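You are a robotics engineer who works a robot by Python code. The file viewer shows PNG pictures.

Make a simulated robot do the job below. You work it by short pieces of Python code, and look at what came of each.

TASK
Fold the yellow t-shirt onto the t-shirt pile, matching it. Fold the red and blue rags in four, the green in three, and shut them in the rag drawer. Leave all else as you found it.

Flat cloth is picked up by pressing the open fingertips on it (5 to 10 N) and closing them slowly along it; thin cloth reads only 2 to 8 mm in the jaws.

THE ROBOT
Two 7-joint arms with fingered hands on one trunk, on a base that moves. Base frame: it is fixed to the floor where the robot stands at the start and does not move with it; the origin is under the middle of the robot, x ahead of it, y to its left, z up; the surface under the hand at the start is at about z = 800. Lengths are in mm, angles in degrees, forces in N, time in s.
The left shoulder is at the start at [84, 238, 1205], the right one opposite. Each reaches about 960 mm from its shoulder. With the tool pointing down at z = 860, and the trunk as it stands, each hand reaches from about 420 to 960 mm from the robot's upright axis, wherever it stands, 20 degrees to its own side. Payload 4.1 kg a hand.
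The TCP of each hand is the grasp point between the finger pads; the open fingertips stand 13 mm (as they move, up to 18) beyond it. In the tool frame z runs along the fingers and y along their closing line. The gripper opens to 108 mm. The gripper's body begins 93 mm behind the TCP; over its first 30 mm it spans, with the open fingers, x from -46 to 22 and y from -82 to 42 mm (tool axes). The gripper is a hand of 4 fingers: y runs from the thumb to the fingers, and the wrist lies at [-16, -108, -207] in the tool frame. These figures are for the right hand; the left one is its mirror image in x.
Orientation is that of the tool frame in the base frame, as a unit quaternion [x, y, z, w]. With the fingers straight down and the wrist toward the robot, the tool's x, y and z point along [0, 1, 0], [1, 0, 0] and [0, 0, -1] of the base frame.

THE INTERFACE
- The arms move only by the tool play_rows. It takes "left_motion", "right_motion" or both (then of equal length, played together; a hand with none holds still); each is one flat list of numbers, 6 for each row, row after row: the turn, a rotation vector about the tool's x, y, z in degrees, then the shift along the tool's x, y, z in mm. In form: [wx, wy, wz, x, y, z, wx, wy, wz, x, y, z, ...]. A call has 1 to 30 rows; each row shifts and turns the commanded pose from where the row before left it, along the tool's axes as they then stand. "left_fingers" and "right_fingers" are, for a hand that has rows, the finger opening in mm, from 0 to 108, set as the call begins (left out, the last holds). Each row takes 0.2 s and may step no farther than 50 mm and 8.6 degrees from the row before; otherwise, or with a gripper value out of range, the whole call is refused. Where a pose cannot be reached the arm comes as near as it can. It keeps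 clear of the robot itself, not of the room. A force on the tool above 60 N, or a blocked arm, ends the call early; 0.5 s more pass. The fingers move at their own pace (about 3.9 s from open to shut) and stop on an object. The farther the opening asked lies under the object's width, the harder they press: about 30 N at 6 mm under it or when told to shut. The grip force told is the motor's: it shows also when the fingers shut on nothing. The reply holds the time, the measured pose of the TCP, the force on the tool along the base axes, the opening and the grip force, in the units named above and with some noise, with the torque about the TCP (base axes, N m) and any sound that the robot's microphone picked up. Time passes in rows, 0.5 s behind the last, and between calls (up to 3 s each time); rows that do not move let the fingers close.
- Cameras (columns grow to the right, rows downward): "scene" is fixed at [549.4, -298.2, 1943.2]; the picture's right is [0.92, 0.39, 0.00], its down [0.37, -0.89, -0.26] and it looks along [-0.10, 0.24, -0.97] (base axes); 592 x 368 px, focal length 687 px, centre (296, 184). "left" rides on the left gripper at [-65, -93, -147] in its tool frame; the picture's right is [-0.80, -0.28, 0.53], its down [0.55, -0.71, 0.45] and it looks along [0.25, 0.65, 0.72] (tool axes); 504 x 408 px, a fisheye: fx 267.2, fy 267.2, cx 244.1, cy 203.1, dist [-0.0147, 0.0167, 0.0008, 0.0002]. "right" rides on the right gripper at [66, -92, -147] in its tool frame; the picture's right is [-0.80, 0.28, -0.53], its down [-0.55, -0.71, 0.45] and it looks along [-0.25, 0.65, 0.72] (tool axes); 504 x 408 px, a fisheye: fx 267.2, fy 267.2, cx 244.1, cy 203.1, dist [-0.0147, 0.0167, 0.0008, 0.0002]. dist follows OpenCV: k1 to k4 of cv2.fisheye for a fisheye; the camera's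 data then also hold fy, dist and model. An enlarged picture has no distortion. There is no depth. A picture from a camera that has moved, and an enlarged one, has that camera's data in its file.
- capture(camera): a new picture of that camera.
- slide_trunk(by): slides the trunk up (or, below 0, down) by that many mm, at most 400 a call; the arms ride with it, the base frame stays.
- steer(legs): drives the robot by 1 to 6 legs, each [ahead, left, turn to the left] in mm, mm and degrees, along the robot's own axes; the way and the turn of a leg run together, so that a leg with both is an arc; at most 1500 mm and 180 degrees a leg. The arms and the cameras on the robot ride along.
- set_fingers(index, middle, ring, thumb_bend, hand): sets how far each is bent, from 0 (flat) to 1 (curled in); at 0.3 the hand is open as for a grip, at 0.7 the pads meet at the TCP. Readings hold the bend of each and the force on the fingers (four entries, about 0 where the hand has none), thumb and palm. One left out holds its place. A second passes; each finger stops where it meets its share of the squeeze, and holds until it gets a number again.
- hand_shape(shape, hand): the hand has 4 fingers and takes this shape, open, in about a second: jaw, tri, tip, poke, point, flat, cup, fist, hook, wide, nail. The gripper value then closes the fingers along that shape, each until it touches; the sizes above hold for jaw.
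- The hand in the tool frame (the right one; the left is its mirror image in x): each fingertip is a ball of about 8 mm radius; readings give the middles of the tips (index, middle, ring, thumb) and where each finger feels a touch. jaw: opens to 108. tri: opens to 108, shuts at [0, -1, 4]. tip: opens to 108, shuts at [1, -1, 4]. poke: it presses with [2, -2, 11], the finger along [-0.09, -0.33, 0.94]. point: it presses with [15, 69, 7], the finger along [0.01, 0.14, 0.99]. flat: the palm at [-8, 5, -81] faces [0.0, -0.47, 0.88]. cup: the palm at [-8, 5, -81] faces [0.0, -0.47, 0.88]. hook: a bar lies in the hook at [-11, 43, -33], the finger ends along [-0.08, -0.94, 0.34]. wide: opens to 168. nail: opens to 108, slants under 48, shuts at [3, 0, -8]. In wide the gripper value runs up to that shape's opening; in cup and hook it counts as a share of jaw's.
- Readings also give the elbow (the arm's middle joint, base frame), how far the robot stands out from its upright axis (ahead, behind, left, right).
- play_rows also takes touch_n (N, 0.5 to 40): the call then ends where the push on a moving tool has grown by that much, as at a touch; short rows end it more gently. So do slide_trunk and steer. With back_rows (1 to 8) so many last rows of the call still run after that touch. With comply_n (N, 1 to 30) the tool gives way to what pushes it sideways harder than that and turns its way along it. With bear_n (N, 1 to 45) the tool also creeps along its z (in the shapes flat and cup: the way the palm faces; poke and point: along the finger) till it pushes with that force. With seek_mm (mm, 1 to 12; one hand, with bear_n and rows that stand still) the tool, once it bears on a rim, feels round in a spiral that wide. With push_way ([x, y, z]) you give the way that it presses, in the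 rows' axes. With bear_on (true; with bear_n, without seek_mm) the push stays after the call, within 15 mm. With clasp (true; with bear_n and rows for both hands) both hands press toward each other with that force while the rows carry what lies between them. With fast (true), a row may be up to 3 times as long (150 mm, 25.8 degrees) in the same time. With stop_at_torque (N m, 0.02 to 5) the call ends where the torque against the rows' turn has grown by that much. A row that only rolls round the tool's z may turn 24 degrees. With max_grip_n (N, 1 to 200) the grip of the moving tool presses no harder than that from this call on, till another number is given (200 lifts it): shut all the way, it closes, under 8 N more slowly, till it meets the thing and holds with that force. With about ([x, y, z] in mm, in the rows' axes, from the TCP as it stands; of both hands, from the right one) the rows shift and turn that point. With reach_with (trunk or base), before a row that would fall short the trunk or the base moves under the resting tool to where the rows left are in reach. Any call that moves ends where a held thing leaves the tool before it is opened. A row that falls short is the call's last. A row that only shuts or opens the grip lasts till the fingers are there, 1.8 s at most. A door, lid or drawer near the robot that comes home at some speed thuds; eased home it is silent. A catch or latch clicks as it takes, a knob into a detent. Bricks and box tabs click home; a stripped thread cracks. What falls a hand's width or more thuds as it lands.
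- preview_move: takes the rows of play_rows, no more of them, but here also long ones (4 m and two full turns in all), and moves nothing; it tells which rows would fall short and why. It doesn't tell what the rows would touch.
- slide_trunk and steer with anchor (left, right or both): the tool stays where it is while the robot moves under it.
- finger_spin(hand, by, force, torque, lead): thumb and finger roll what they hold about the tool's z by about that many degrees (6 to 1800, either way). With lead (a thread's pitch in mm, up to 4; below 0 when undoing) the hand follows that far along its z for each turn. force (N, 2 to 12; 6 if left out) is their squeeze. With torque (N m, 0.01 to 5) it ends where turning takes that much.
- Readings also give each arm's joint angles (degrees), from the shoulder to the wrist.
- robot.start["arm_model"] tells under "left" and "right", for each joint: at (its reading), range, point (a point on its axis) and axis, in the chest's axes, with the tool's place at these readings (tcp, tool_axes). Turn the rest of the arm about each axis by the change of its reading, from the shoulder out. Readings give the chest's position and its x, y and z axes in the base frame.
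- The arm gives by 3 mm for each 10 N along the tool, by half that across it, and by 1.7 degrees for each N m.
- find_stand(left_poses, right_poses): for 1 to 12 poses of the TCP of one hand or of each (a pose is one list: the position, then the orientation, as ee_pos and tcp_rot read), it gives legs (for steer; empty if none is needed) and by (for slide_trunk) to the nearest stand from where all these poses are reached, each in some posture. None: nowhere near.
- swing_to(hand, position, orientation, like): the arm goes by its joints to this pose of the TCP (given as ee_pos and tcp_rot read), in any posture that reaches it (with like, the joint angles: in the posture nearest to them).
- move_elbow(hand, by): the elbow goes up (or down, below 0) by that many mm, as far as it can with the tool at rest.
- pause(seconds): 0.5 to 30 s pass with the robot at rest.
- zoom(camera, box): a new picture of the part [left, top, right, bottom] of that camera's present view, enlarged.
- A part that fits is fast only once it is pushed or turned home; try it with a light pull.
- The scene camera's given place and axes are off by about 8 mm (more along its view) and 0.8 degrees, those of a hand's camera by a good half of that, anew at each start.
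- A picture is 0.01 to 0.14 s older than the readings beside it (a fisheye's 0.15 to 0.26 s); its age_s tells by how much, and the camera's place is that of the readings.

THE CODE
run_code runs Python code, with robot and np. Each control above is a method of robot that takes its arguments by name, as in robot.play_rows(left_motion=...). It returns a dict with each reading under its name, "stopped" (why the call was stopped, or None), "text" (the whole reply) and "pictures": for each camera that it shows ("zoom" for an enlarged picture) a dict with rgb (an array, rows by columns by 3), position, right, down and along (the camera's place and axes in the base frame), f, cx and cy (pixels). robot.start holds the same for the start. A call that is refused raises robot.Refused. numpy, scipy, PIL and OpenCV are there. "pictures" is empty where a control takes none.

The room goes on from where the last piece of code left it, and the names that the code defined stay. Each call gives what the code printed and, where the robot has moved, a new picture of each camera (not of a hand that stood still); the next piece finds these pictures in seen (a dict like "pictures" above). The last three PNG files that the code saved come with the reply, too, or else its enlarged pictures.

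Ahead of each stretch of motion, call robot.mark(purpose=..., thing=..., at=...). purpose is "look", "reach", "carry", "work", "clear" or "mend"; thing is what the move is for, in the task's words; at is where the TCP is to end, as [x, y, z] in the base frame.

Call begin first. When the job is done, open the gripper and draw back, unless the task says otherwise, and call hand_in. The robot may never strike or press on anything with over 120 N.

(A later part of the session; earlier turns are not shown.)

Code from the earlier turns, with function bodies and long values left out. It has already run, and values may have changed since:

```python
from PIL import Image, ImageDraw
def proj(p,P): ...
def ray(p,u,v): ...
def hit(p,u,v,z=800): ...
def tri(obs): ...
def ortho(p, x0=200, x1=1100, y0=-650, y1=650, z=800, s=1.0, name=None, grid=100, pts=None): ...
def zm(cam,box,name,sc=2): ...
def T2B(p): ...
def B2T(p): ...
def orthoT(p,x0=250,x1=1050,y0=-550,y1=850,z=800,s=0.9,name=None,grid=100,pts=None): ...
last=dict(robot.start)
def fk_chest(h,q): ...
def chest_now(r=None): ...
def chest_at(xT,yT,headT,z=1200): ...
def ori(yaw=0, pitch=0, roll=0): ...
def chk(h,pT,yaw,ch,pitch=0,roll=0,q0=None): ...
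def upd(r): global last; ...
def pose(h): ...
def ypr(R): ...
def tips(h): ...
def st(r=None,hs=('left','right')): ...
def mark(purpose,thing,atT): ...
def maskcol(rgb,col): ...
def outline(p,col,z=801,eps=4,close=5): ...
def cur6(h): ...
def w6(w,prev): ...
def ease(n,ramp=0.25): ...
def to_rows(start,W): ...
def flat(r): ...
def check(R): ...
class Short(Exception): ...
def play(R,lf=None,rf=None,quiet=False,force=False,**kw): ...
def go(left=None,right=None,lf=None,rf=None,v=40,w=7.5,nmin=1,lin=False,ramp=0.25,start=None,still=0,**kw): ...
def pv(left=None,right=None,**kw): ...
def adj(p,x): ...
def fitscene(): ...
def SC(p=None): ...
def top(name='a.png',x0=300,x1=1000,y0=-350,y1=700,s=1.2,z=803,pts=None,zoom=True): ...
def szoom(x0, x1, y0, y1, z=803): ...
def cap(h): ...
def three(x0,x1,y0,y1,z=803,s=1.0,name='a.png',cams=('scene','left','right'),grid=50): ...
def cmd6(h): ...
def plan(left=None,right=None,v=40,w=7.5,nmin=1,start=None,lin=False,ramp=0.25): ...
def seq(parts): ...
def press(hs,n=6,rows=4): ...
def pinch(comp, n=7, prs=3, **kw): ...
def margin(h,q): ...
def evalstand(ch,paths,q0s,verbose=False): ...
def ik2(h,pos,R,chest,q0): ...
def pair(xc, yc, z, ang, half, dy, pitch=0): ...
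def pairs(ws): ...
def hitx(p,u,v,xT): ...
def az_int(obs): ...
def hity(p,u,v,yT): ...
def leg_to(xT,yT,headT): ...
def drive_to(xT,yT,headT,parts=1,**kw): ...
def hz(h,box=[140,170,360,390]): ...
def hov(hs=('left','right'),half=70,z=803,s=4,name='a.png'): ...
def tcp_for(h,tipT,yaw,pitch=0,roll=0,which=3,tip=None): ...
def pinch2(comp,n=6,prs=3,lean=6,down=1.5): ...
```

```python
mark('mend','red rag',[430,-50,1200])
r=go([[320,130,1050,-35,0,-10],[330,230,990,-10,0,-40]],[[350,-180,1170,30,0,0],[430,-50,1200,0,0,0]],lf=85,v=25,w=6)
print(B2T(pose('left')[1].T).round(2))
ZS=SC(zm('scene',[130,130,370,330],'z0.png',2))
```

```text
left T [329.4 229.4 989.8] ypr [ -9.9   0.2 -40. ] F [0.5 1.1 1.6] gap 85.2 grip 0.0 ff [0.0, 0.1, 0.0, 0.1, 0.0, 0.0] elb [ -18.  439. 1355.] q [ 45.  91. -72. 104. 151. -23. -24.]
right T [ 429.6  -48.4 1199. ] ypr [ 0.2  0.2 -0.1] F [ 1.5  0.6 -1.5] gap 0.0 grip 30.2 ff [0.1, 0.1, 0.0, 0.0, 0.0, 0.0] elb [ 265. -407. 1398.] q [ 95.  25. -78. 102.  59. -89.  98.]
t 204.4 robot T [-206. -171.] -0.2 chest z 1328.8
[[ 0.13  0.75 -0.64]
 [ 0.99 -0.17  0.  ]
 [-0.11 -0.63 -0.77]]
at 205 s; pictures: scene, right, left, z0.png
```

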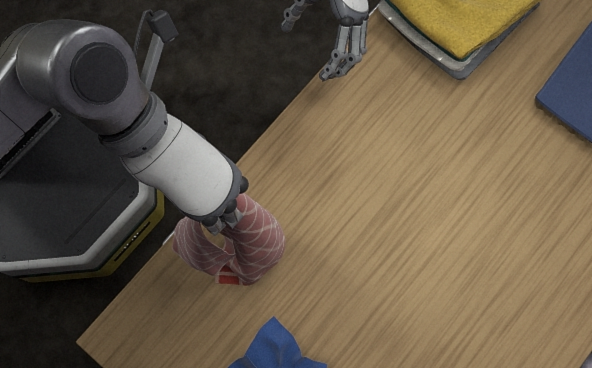

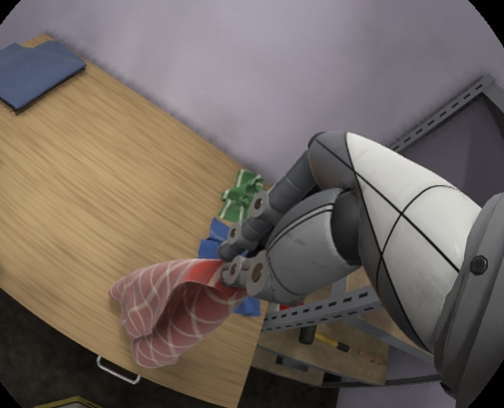

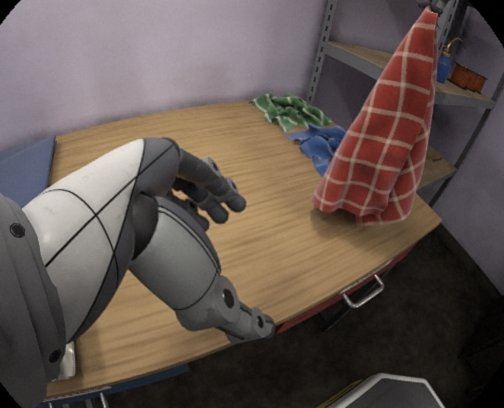

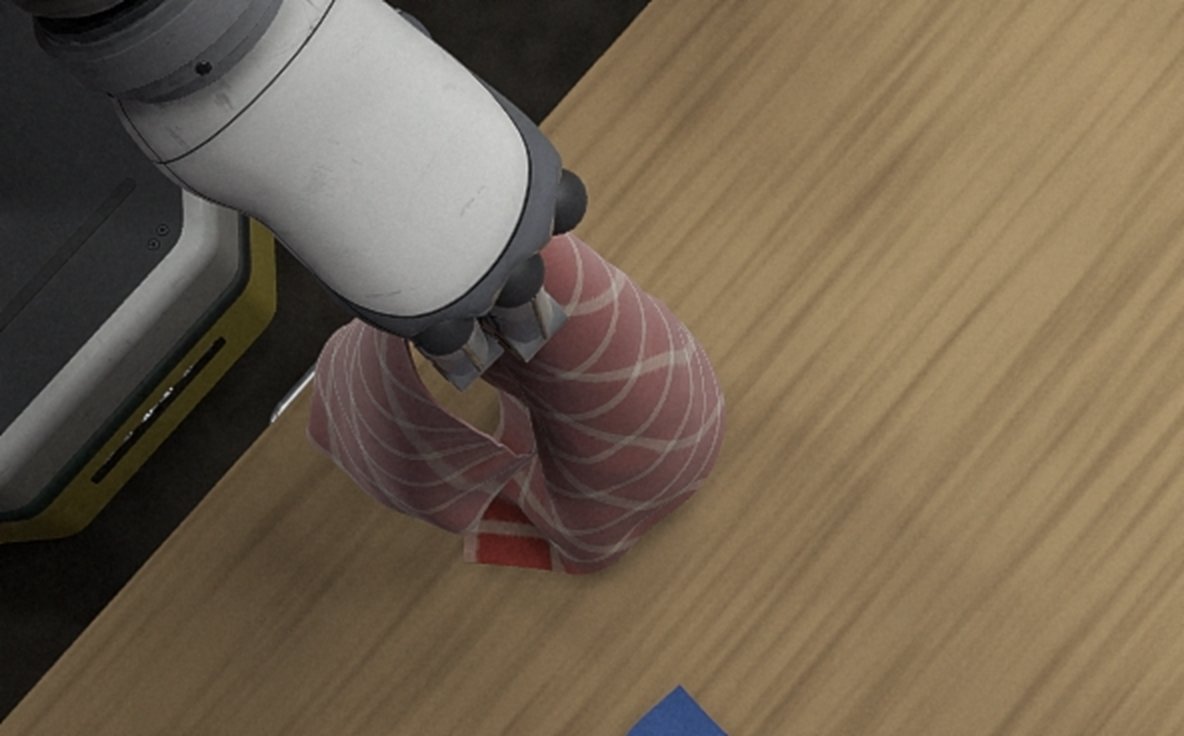

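```python
ZL=zm('left',[290,70,460,250],'z0.png',2); ZR=zm('right',[95,235,255,385],'z1.png',2)
```

```text
at 208 s; pictures: z0.png, z1.png
```

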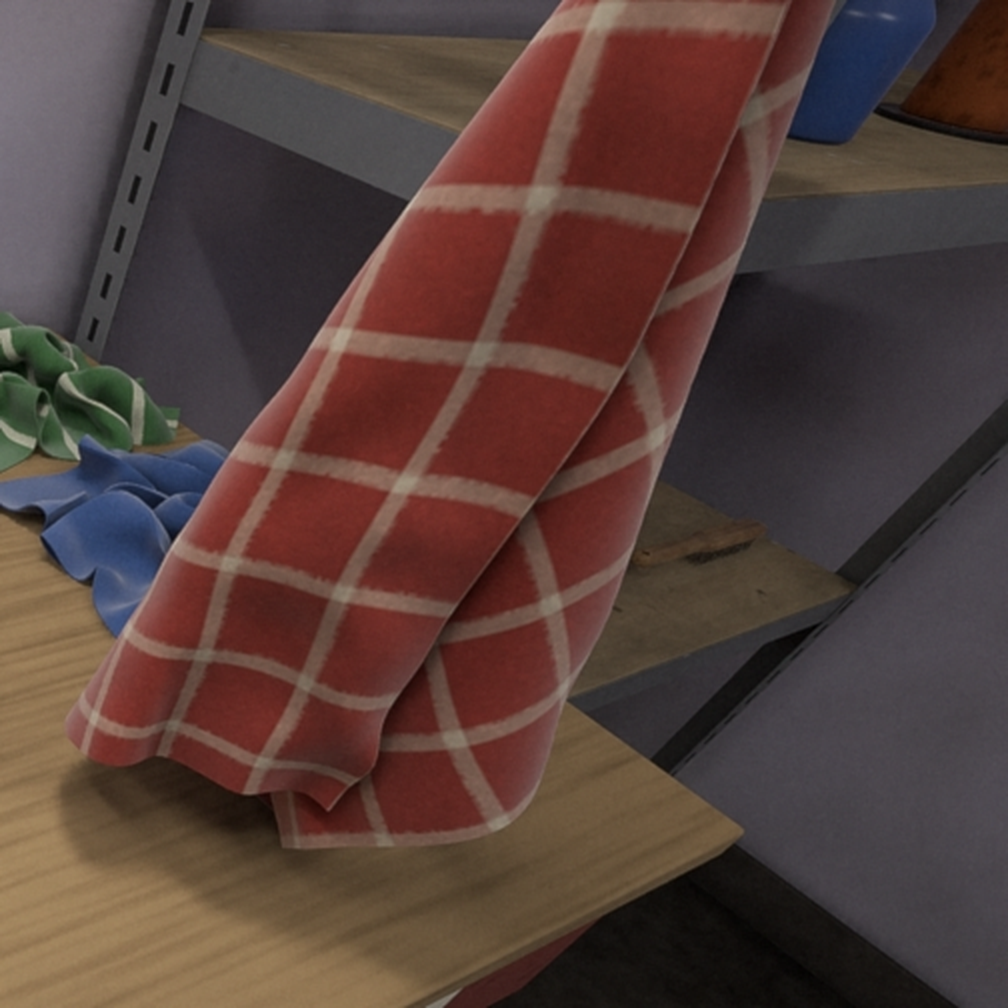

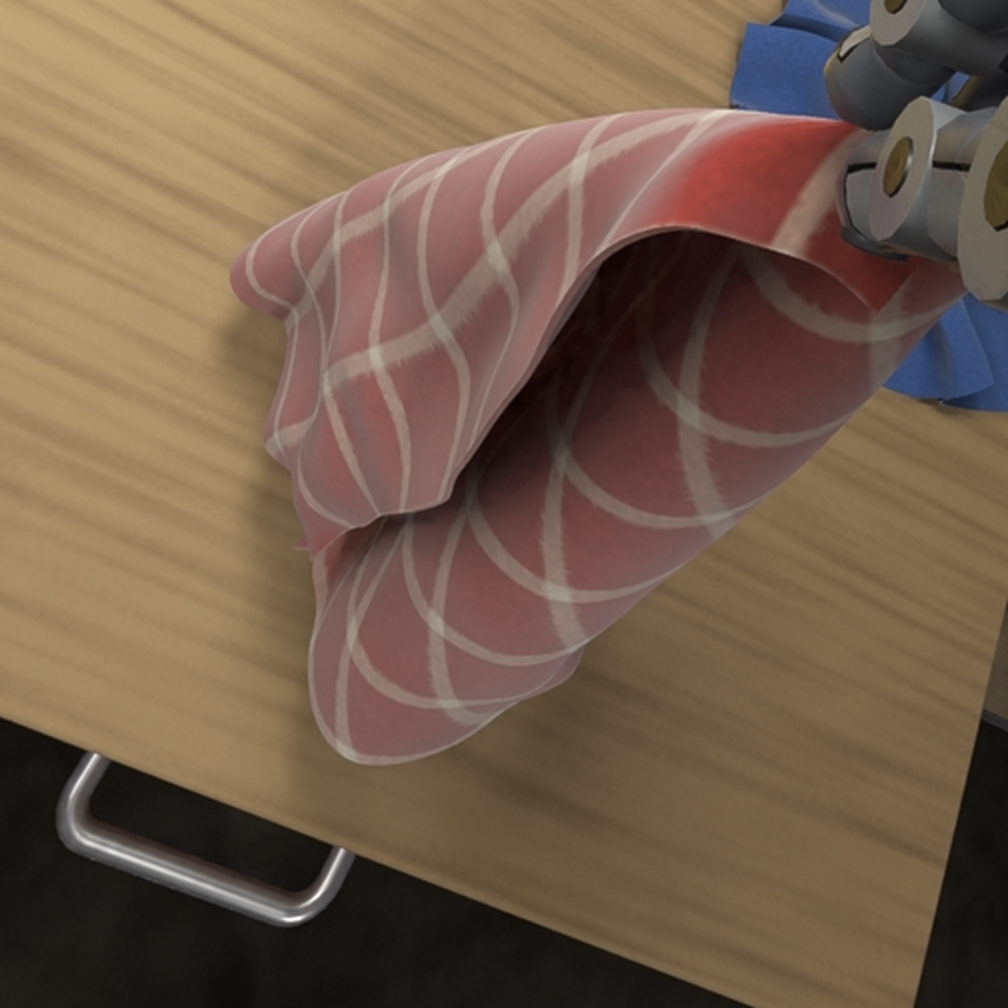

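```python
def on_poly(pa,ua,pb,poly):
    d=ray(pa,*ua); o=np.array(pa['position']); ts=np.linspace(100,900,801); P=o+ts[:,None]*d; uv=proj(pb,P)
    poly=np.array(poly,float); pp=np.vstack([a+(b-a)*np.linspace(0,1,40)[:,None] for a,b in zip(poly[:-1],poly[1:])])
    D=np.linalg.norm(uv[:,None]-pp[None],axis=2); i,j=np.unravel_index(D.argmin(),D.shape)
    return B2T(P[i]).round(),round(D[i,j],1),(pp[j]*2).round()
edgeR=np.array([(790,255),(690,228),(630,238),(598,260),(540,345),(500,410),(455,480),(450,497),(420,510),(385,517),(350,528),(325,540),(315,556)])/2
for u in [(772,20),(697,218),(618,377),(530,505),(452,610),(388,703),(362,778),(330,810)]:
    print(u,on_poly(ZL,np.array(u)/2,ZR,edgeR))
print(tri([(ZL,250/2,795/2),(ZR,275/2,445/2)]),B2T(tri([(ZL,250/2,795/2),(ZR,275/2,445/2)])[0]))
print(B2T(tri([(ZL,345/2,595/2),(ZR,378/2,360/2)])[0]),B2T(tri([(ZL,404/2,485/2),(ZR,438/2,328/2)])[0]),B2T(tri([(ZL,483/2,355/2),(ZR,502/2,262/2)])[0]))
print('inner fold bottom',B2T(tri([(ZL,503/2,825/2),(ZR,348/2,755/2)])[0]),B2T(tri([(ZL,285/2,848/2),(ZR,296/2,548/2)])[0]))
print('inner', B2T(tri([(ZL,455/2,740/2),(ZR,355/2,630/2)])[0]),B2T(tri([(ZL,552/2,605/2),(ZR,440/2,645/2)])[0]),B2T(tri([(ZL,660/2,437/2),(ZR,558/2,595/2)])[0]))
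```

```text
(772, 20) (array([ 394.,  -25., 1123.]), np.float64(0.5), array([541., 343.]))
(697, 218) (array([ 386.,  -30., 1085.]), np.float64(0.7), array([485., 433.]))
(618, 377) (array([ 383.,  -38., 1044.]), np.float64(0.5), array([454., 484.]))
(530, 505) (array([ 386.,  -45., 1000.]), np.float64(0.1), array([445., 499.]))
(452, 610) (array([390., -51., 955.]), np.float64(0.1), array([431., 505.]))
(388, 703) (array([389., -50., 911.]), np.float64(0.1), array([392., 516.]))
(362, 778) (array([377., -39., 886.]), np.float64(0.4), array([318., 551.]))
(330, 810) (array([381., -43., 861.]), np.float64(0.1), array([323., 544.]))
(array([ 378.7, -127. ,  863.2]), array([0.2, 0.1])) [399.19918161 -13.51678222 863.2       ]
[413.20117598 -19.88185516 953.8       ] [417.53134598 -24.95626427 994.2       ] [ 421.84849809  -26.48668826 1038.2       ]
inner fold bottom [337.25428488 -75.60123896 884.4       ] [382.34716494 -37.84515114 834.2       ]
inner [362.51856403 -55.33905253 913.3       ] [365.50816614 -65.71750517 968.7       ] [ 375.98281008  -73.55152294 1024.        ]
at 208 s; pictures: none, as the robot has not moved
```

```python
ch=chest_now()
for yaw,pit in [(-40,0),(-50,-10),(-60,-15)]:
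    chk('right',[430,-90,1235],yaw,ch,pitch=pit,q0=last['right_joint angles'])
    pv(None,[[430,-90,1235,yaw,pit,0]])
for yaw,roll in [(80,-60),(70,-60),(80,-80),(60,-50)]:
    q=chk('left',[385,-50,1090],yaw,ch,roll=roll,q0=last['left_joint angles']); chk('left',[385,-50,920],yaw,ch,roll=roll,q0=q)
    pv([[320,100,1050,30,0,-50],[310,-40,1110,yaw,0,roll]])
print(B2T(ori(80,0,-60).T).round(2))
```

```text
right [430, -90, 1235] -40 err 0 0 [114.  23. -92.  94.  85. -95. 131.] elbow [ 236. -356. 1506.] wrist [ 337.  -33. 1442.]
7 rows ok
right [430, -90, 1235] -50 err 0 0 [112.  23. -89.  88.  94. -95. 134.] elbow [ 239. -361. 1499.] wrist [ 372.  -46. 1458.]
9 rows ok
right [430, -90, 1235] -60 err 0 0 [112.  23. -88.  84. 100. -96. 140.] elbow [ 239. -361. 1498.] wrist [ 391.  -54. 1463.]
11 rows ok
left [385, -50, 1090] 80 err 0 0 [ 15.   1. -25. 132. 132.  98. -75.] elbow [ -8.  63. 965.] wrist [ 182. -124. 1179.]
left [385, -50, 920] 80 err 0 0 [  5.   6. -31. 114. 130.  80. -52.] elbow [-76.  94. 949.] wrist [ 182. -124. 1009.]
16 rows ok
left [385, -50, 1090] 70 err 0 0 [ 22.  19. -30. 134. 152. 103. -64.] elbow [  43.  172. 1000.] wrist [ 172.  -88. 1179.]
left [385, -50, 920] 70 err 0 0 [ 10.  18. -36. 117. 142.  80. -48.] elbow [-44. 174. 969.] wrist [ 172.  -88. 1009.]
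14 rows ok
left [385, -50, 1090] 80 err 0 0 [ 19.  18. -42. 130. 128.  97. -42.] elbow [ 19. 165. 987.] wrist [ 163. -121. 1110.]
left [385, -50, 920] 80 err 0 0 [ 13.  18. -49. 107. 120.  86. -18.] elbow [-27. 164. 970.] wrist [ 163. -121.  940.]
17 rows ok
left [385, -50, 1090] 60 err 0 0 [ 18.  11. -16. 135. 162.  99. -89.] elbow [ 19. 127. 979.] wrist [ 185.  -59. 1210.]
left [385, -50, 920] 60 err 0 0 [  2.   9. -20. 119. 154.  69. -80.] elbow [-90. 120. 950.] wrist [ 185.  -59. 1041.]
12 rows ok
[[-0.49  0.09 -0.87]
 [ 0.17  0.98  0.  ]
 [ 0.85 -0.15 -0.5 ]]
at 210 s; pictures: scene
```

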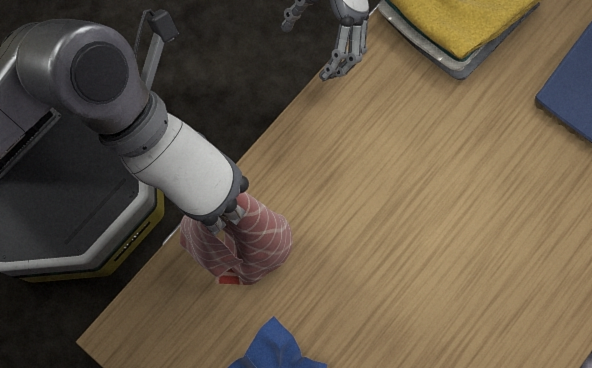

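```python
mark('mend','red rag',[300,-10,1090])
r=go([[310,110,1050,30,0,-50],[300,-10,1090,68,0,-60]],[[435,-62,1225,-27,-5,0],[440,-70,1238,-55,-10,0]],lf=56,v=25,w=5,still=4)
ZL=zm('left',[190,100,400,330],'z0.png',2); ZR=zm('right',[95,215,275,385],'z1.png',2)
ZS=SC(zm('scene',[130,130,370,330],'z2.png',2))
```

```text
left T [ 300.1   -9.3 1089.7] ypr [ 68.   -0.  -59.9] F [1.4 1.3 3. ] gap 56.0 grip 0.1 ff [0.0, 0.1, 0.0, 0.0, 0.1, 0.0] elb [-91. 128. 952.] q [  3.  12. -43. 136. -47. -92. 118.]
right T [ 439.7  -69.3 1238.2] ypr [-54.9  -9.9  -0.4] F [ 1.9  1.7 -0.2] gap 0.0 grip 29.8 ff [0.0, 0.1, 0.1, 0.1, 0.0, 0.0] elb [ 242. -335. 1478.] q [ 110.   18.  -84.   80.   93. -102.  136.]
t 216.8 robot T [-206. -171.] -0.2 chest z 1328.7
at 217 s; pictures: scene, right, left, z0.png, z1.png, z2.png
```

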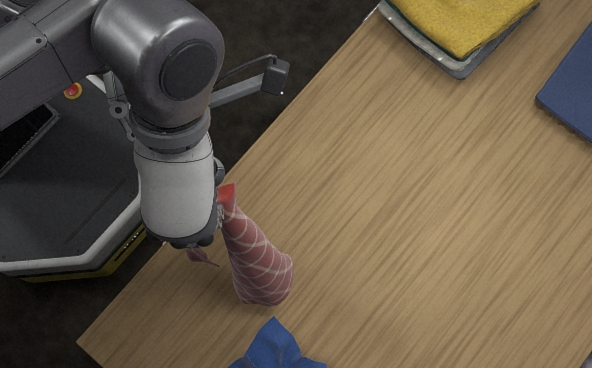

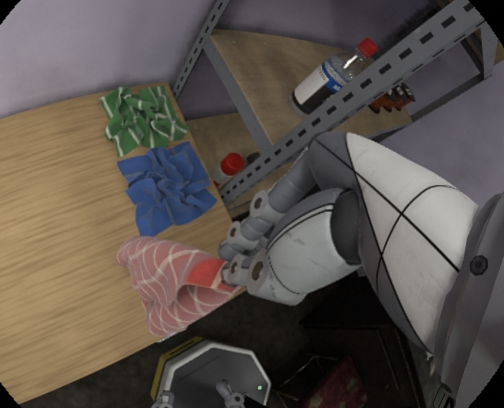

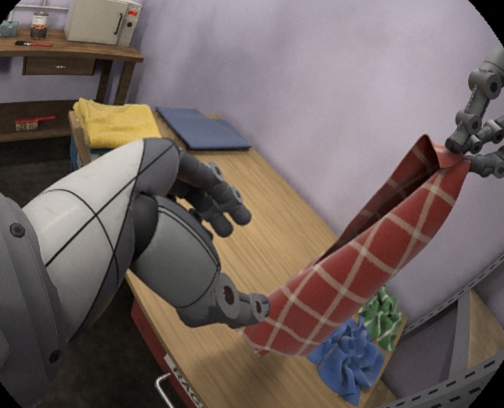

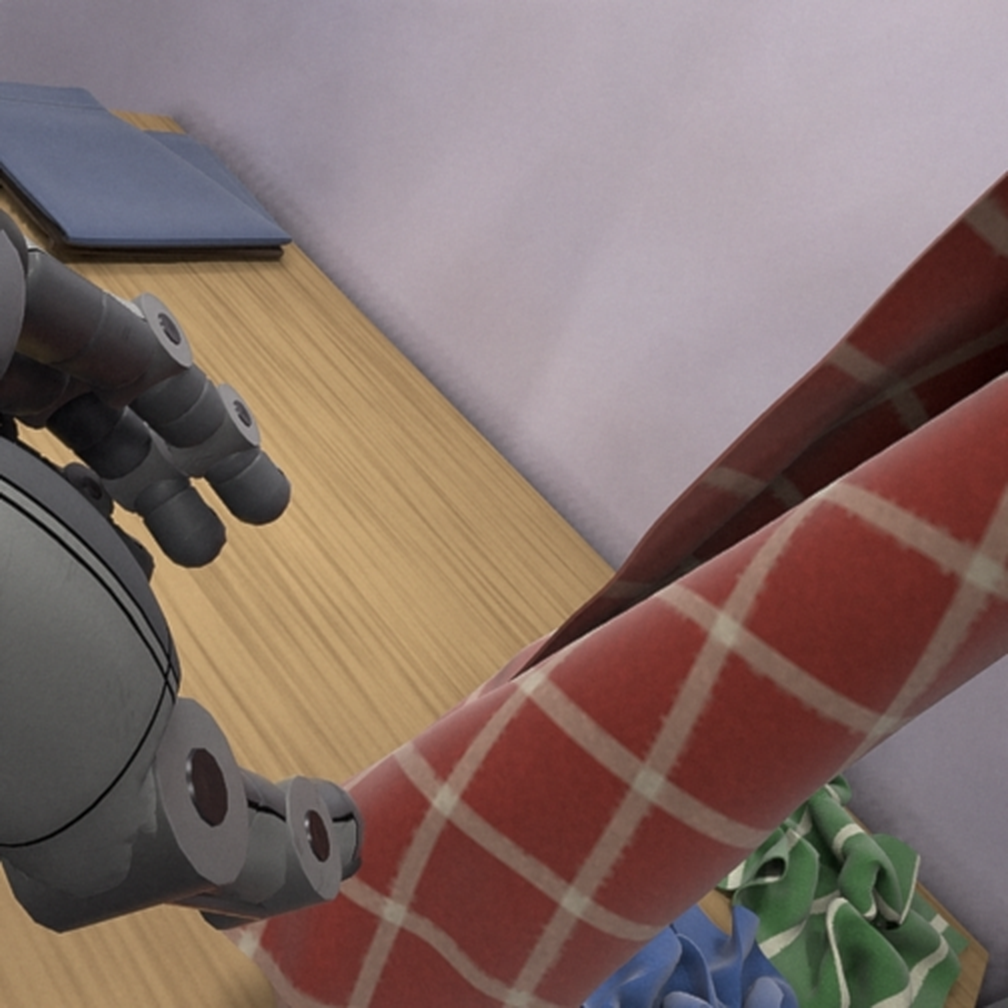

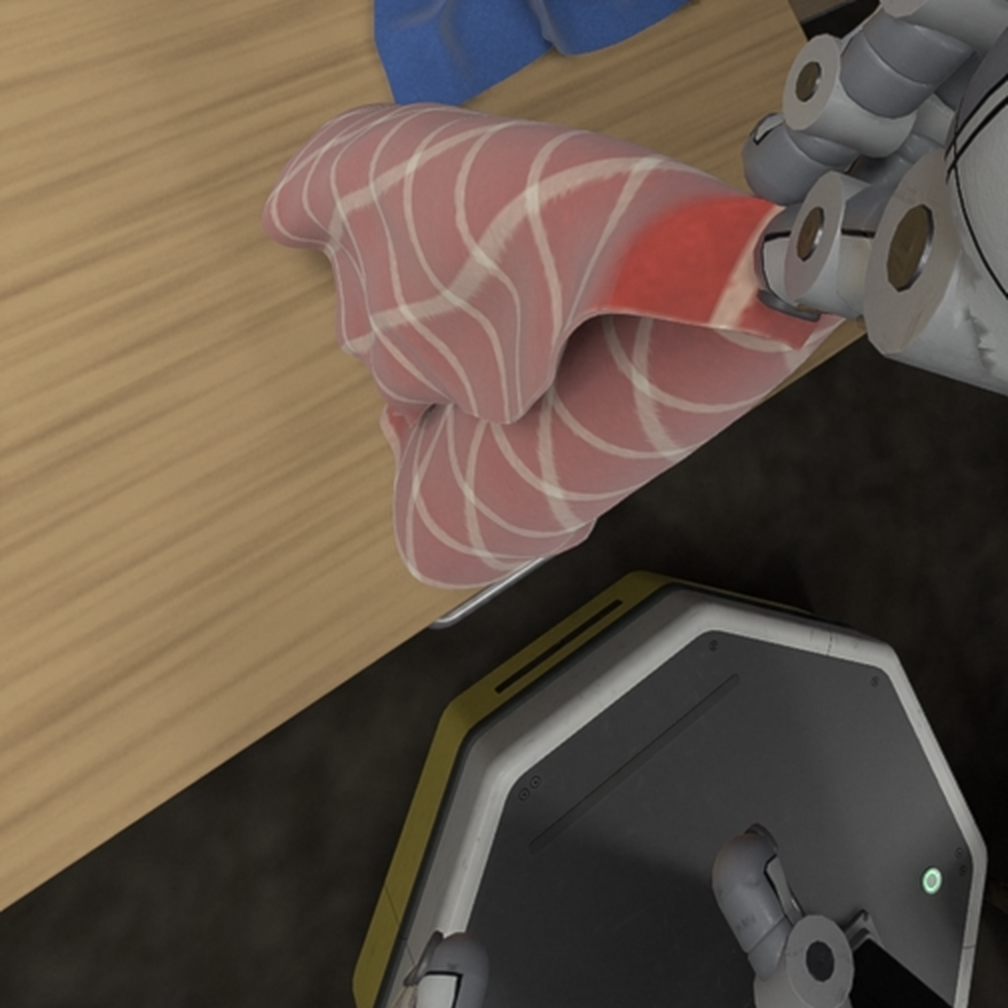

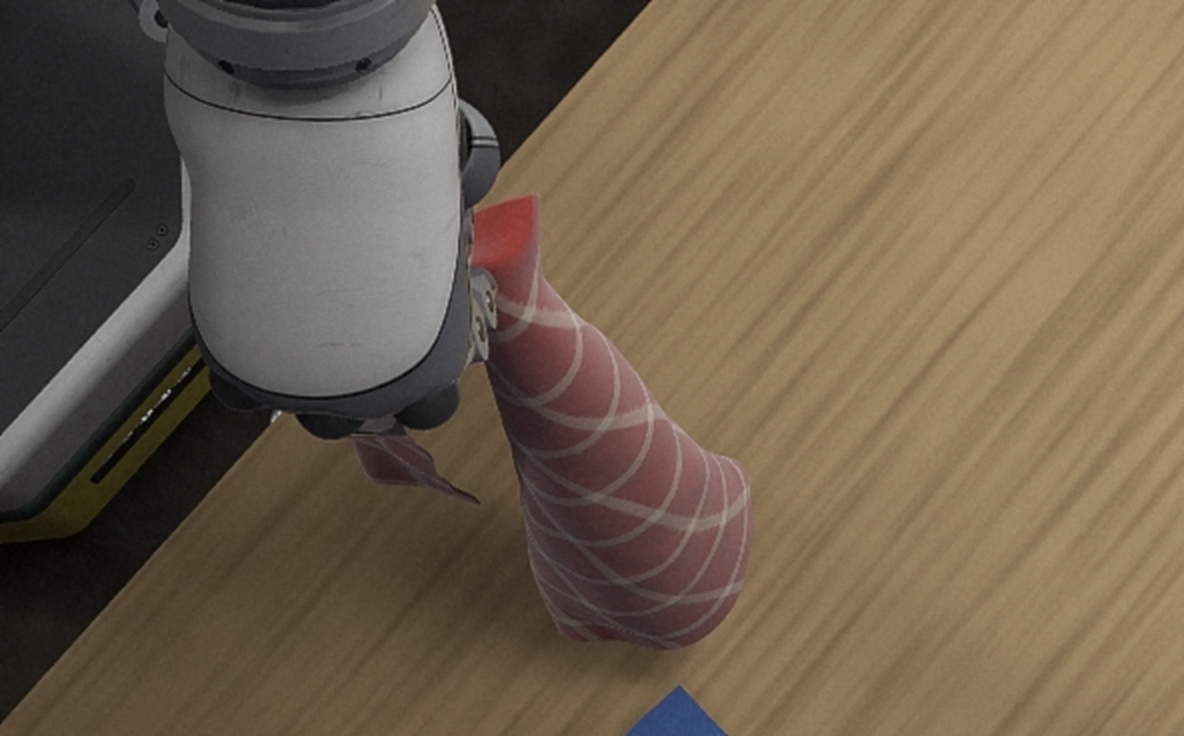

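```python
edgeR=np.array([(720,328),(605,315),(572,330),(558,360),(550,388),(525,415),(505,423),(478,418),(455,403),(430,405)])/2
for u in [(968,210),(835,352),(705,478),(615,577),(555,635)]:
    print(u,on_poly(ZL,np.array(u)/2,ZR,edgeR))
# inner fold crossings
for a,b in [((980,575),(655,420)),((728,628),(548,460)),((645,780),(560,505)),((445,797),(470,495)),((572,902),(478,540)),((395,912),(415,505))]:
    X,res=tri([(ZL,a[0]/2,a[1]/2),(ZR,b[0]/2,b[1]/2)]); print(B2T(X).round(),res)
X,res=tri([(ZS,478/2,502/2),(ZL,500/2,1000/2)])
print(tips('left').round())
a=[np.array(orthoT(ZR,330,530,-150,50,z,2.5,grid=20)) for z in (1150,1100,1050)]
Image.fromarray(np.hstack(a)).save('a.png')
```

```text
(968, 210) (array([ 437.,  -28., 1203.]), np.float64(0.6), array([575., 329.]))
(835, 352) (array([ 428.,  -31., 1165.]), np.float64(0.3), array([555., 372.]))
(705, 478) (array([ 419.,  -32., 1126.]), np.float64(1.1), array([529., 411.]))
(615, 577) (array([ 414.,  -34., 1091.]), np.float64(0.2), array([512., 420.]))
(555, 635) (array([ 413.,  -34., 1065.]), np.float64(0.4), array([490., 420.]))
[ 405.  -67. 1150.] [16.6 16.6]
[ 404.  -48. 1106.] [12.8 12.8]
[ 386.  -58. 1071.] [17. 17.]
[ 391.  -38. 1012.] [9. 9.]
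[ 380.  -55. 1033.] [31. 31.]
[390. -41. 963.] [21.4 21.4]
[[ 321.   21. 1096.]
 [ 312.   25. 1079.]
 [ 300.   28. 1065.]
 [ 287.  -43. 1086.]]
at 217 s; pictures: a.png
```

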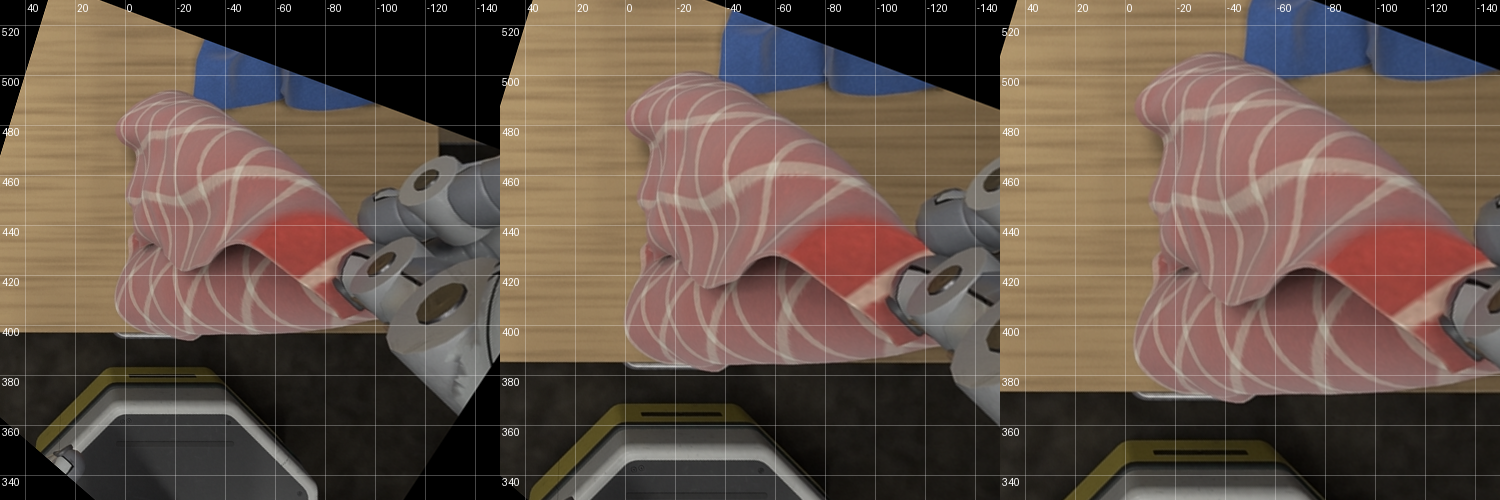

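```python
th=[2,-30,3]
w1=tcp_for('left',[385,-15,1150],57,0,-62,tip=th); w2=tcp_for('left',[422,-42,1150],57,0,-62,tip=th); w3=tcp_for('left',[448,-45,1145],60,0,-62,tip=th)
mark('mend','red rag',w3[:3])
R=seq([dict(left=[w1],v=20),dict(left=[w2,w3],v=10)])
r=play(R,lf=44)
print(tips('left').round())
ZL=zm('left',[170,130,370,330],'z0.png',1.8); ZR=zm('right',[95,215,275,385],'z1.png',1.8)
```

```text
left T [ 462.   -18.1 1147.8] ypr [ 59.8  -0.2 -61.8] F [-0.2  0.9  3.8] gap 42.4 grip 0.1 ff [0.0, 0.0, 0.0, 0.0, 0.1, 0.0] elb [ 54. 135. 998.] q [ 24.  14. -29. 121. -24. -85. 115.]
t 221.2 robot T [-206. -171.] -0.2 chest z 1328.6
[[ 484.    4. 1153.]
 [ 477.    9. 1136.]
 [ 465.   14. 1123.]
 [ 449.  -45. 1145.]]
at 222 s; pictures: scene, left, z0.png, z1.png
```

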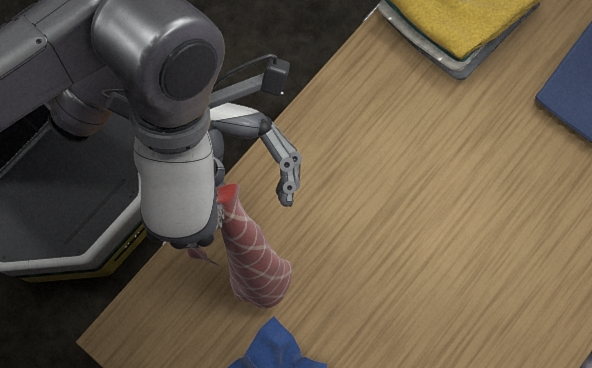

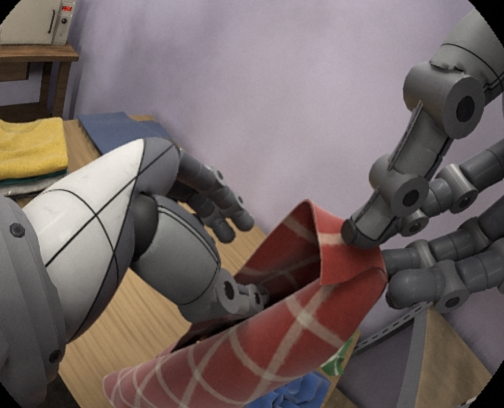

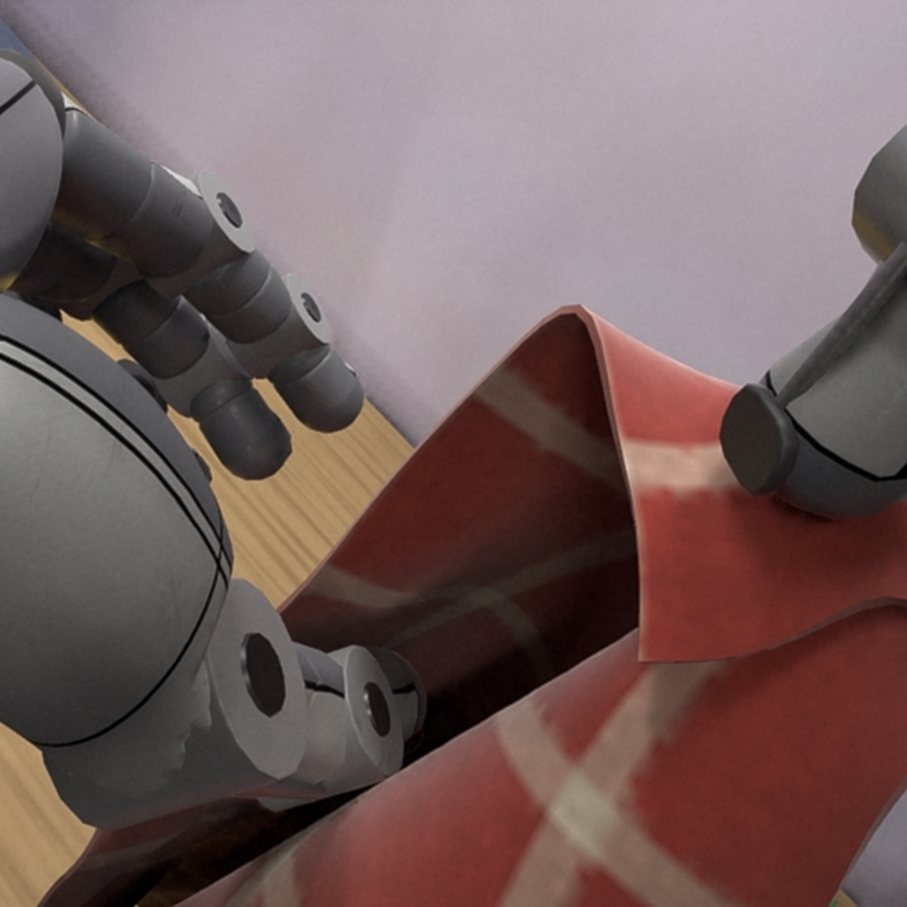

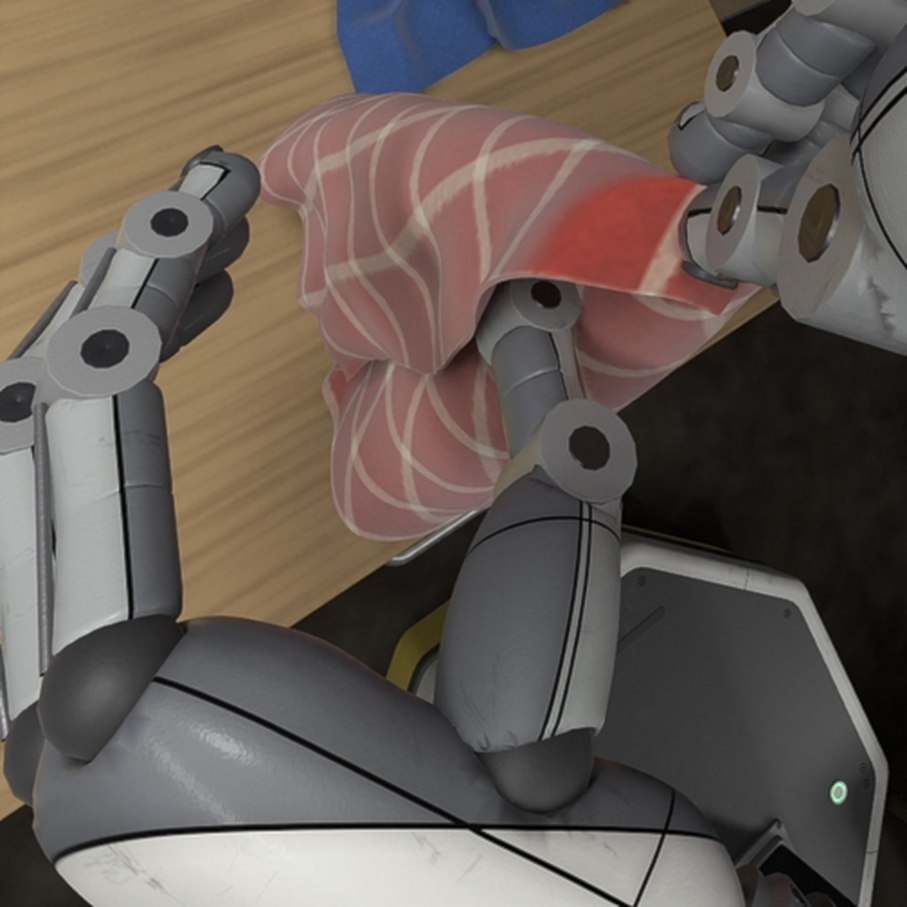

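```python
th=[2,-22,3]
ws=[tcp_for('left',p,y,0,-62,tip=th) for p,y in [([449,-30,1070],65),([450,-14,1000],70),([452,-5,955],70)]]
mark('mend','red rag',ws[-1][:3])
r=go(ws,lf=28,v=14,start={'left':cur6('left')},still=2)
print(tips('left').round())
ZL=zm('left',[170,150,370,350],'z0.png',1.8); ZR=zm('right',[85,215,215,345],'z1.png',1.8)
ZS=SC(zm('scene',[190,190,330,320],'z2.png',2))
```

```text
left T [458.8  16.3 958.1] ypr [ 70.2  -0.1 -62.3] F [0.9 2.3 4.1] gap 28.8 grip 0.1 ff [0.1, 0.0, 0.0, 0.0, 0.0, 0.0] elb [-43. 137. 962.] q [ 10.  13. -32.  99. -44. -64. 140.]
t 226.4 robot T [-206. -171.] -0.2 chest z 1328.8
[[473.  35. 963.]
 [464.  36. 948.]
 [454.  41. 933.]
 [454.  -5. 956.]]
at 227 s; pictures: scene, left, z0.png, z1.png, z2.png
```

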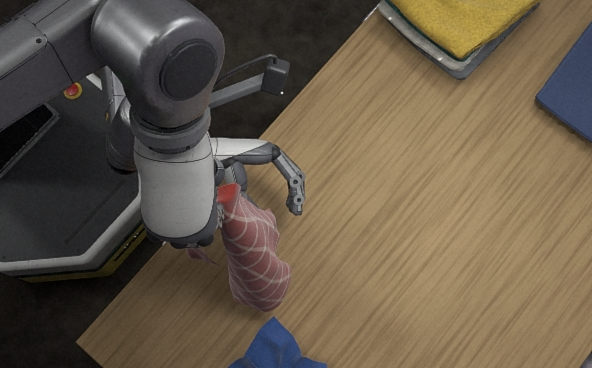

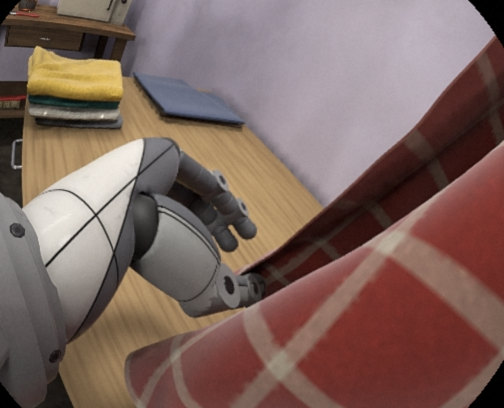

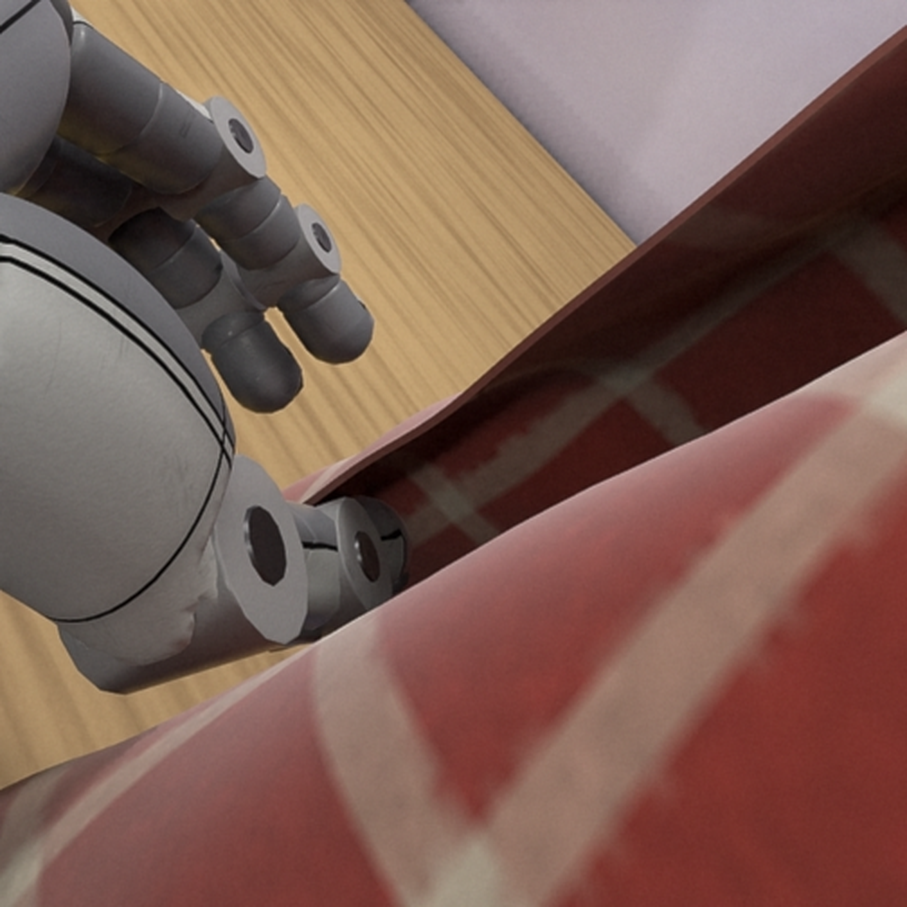

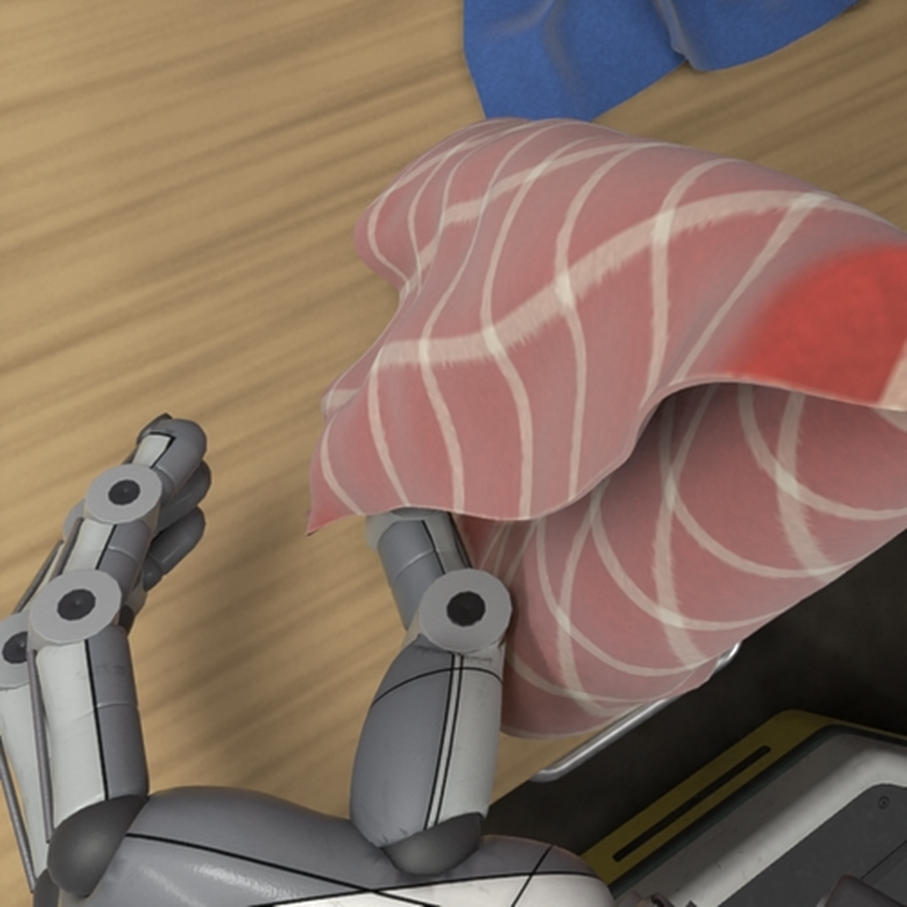

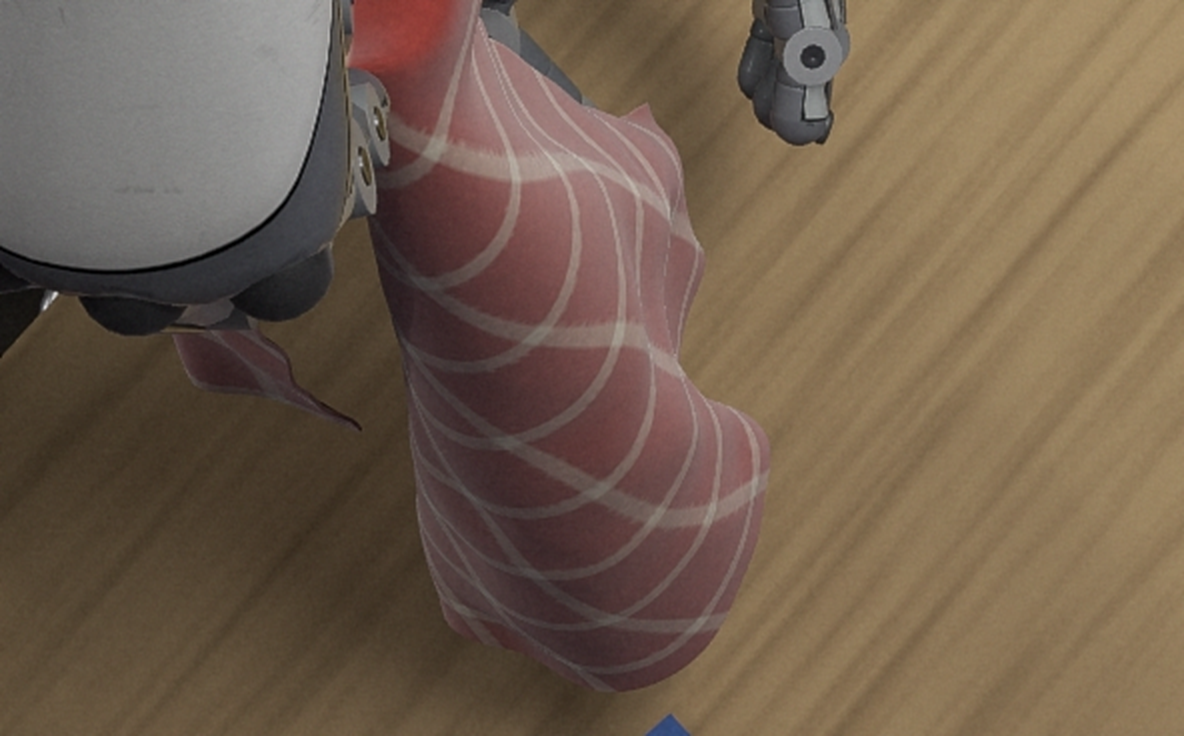

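```python
X,res=tri([(ZR,309/1.8,533/1.8),(ZS,646/2,105/2)]); print(B2T(X),res)
c=cur6('left')
mark('mend','red rag',[c[0]-3,c[1]-8,c[2]-24])
go([[c[0],c[1],c[2]-24]],v=10,start={'left':c},quiet=True)
r=upd(robot.play_rows(left_motion=[0,0,0,0,-1.6,0]*5+[0]*6*3,left_fingers=0)); st(r,['left'])
print(tips('left').round())
ZL=zm('left',[170,150,370,350],'z0.png',1.8); ZR=zm('right',[85,215,215,345],'z1.png',1.8)
```

```text
[438.14613836  15.10269646 963.4       ] [1.1 1.1]
left T [455.8   9.  933.6] ypr [ 70.2  -0.1 -62.3] F [0.7 0.6 4.3] gap 0.0 grip 30.2 ff [0.0, 0.0, 0.1, 0.0, 0.1, 0.1] elb [-49. 134. 960.] q [  9.  12. -33.  95. -47. -62. 144.]
t 229.9 robot T [-206. -171.] -0.2 chest z 1328.7
[[465.   8. 940.]
 [457.  11. 923.]
 [444.  13. 909.]
 [457.   2. 933.]]
at 231 s; pictures: scene, left, z0.png, z1.png
```

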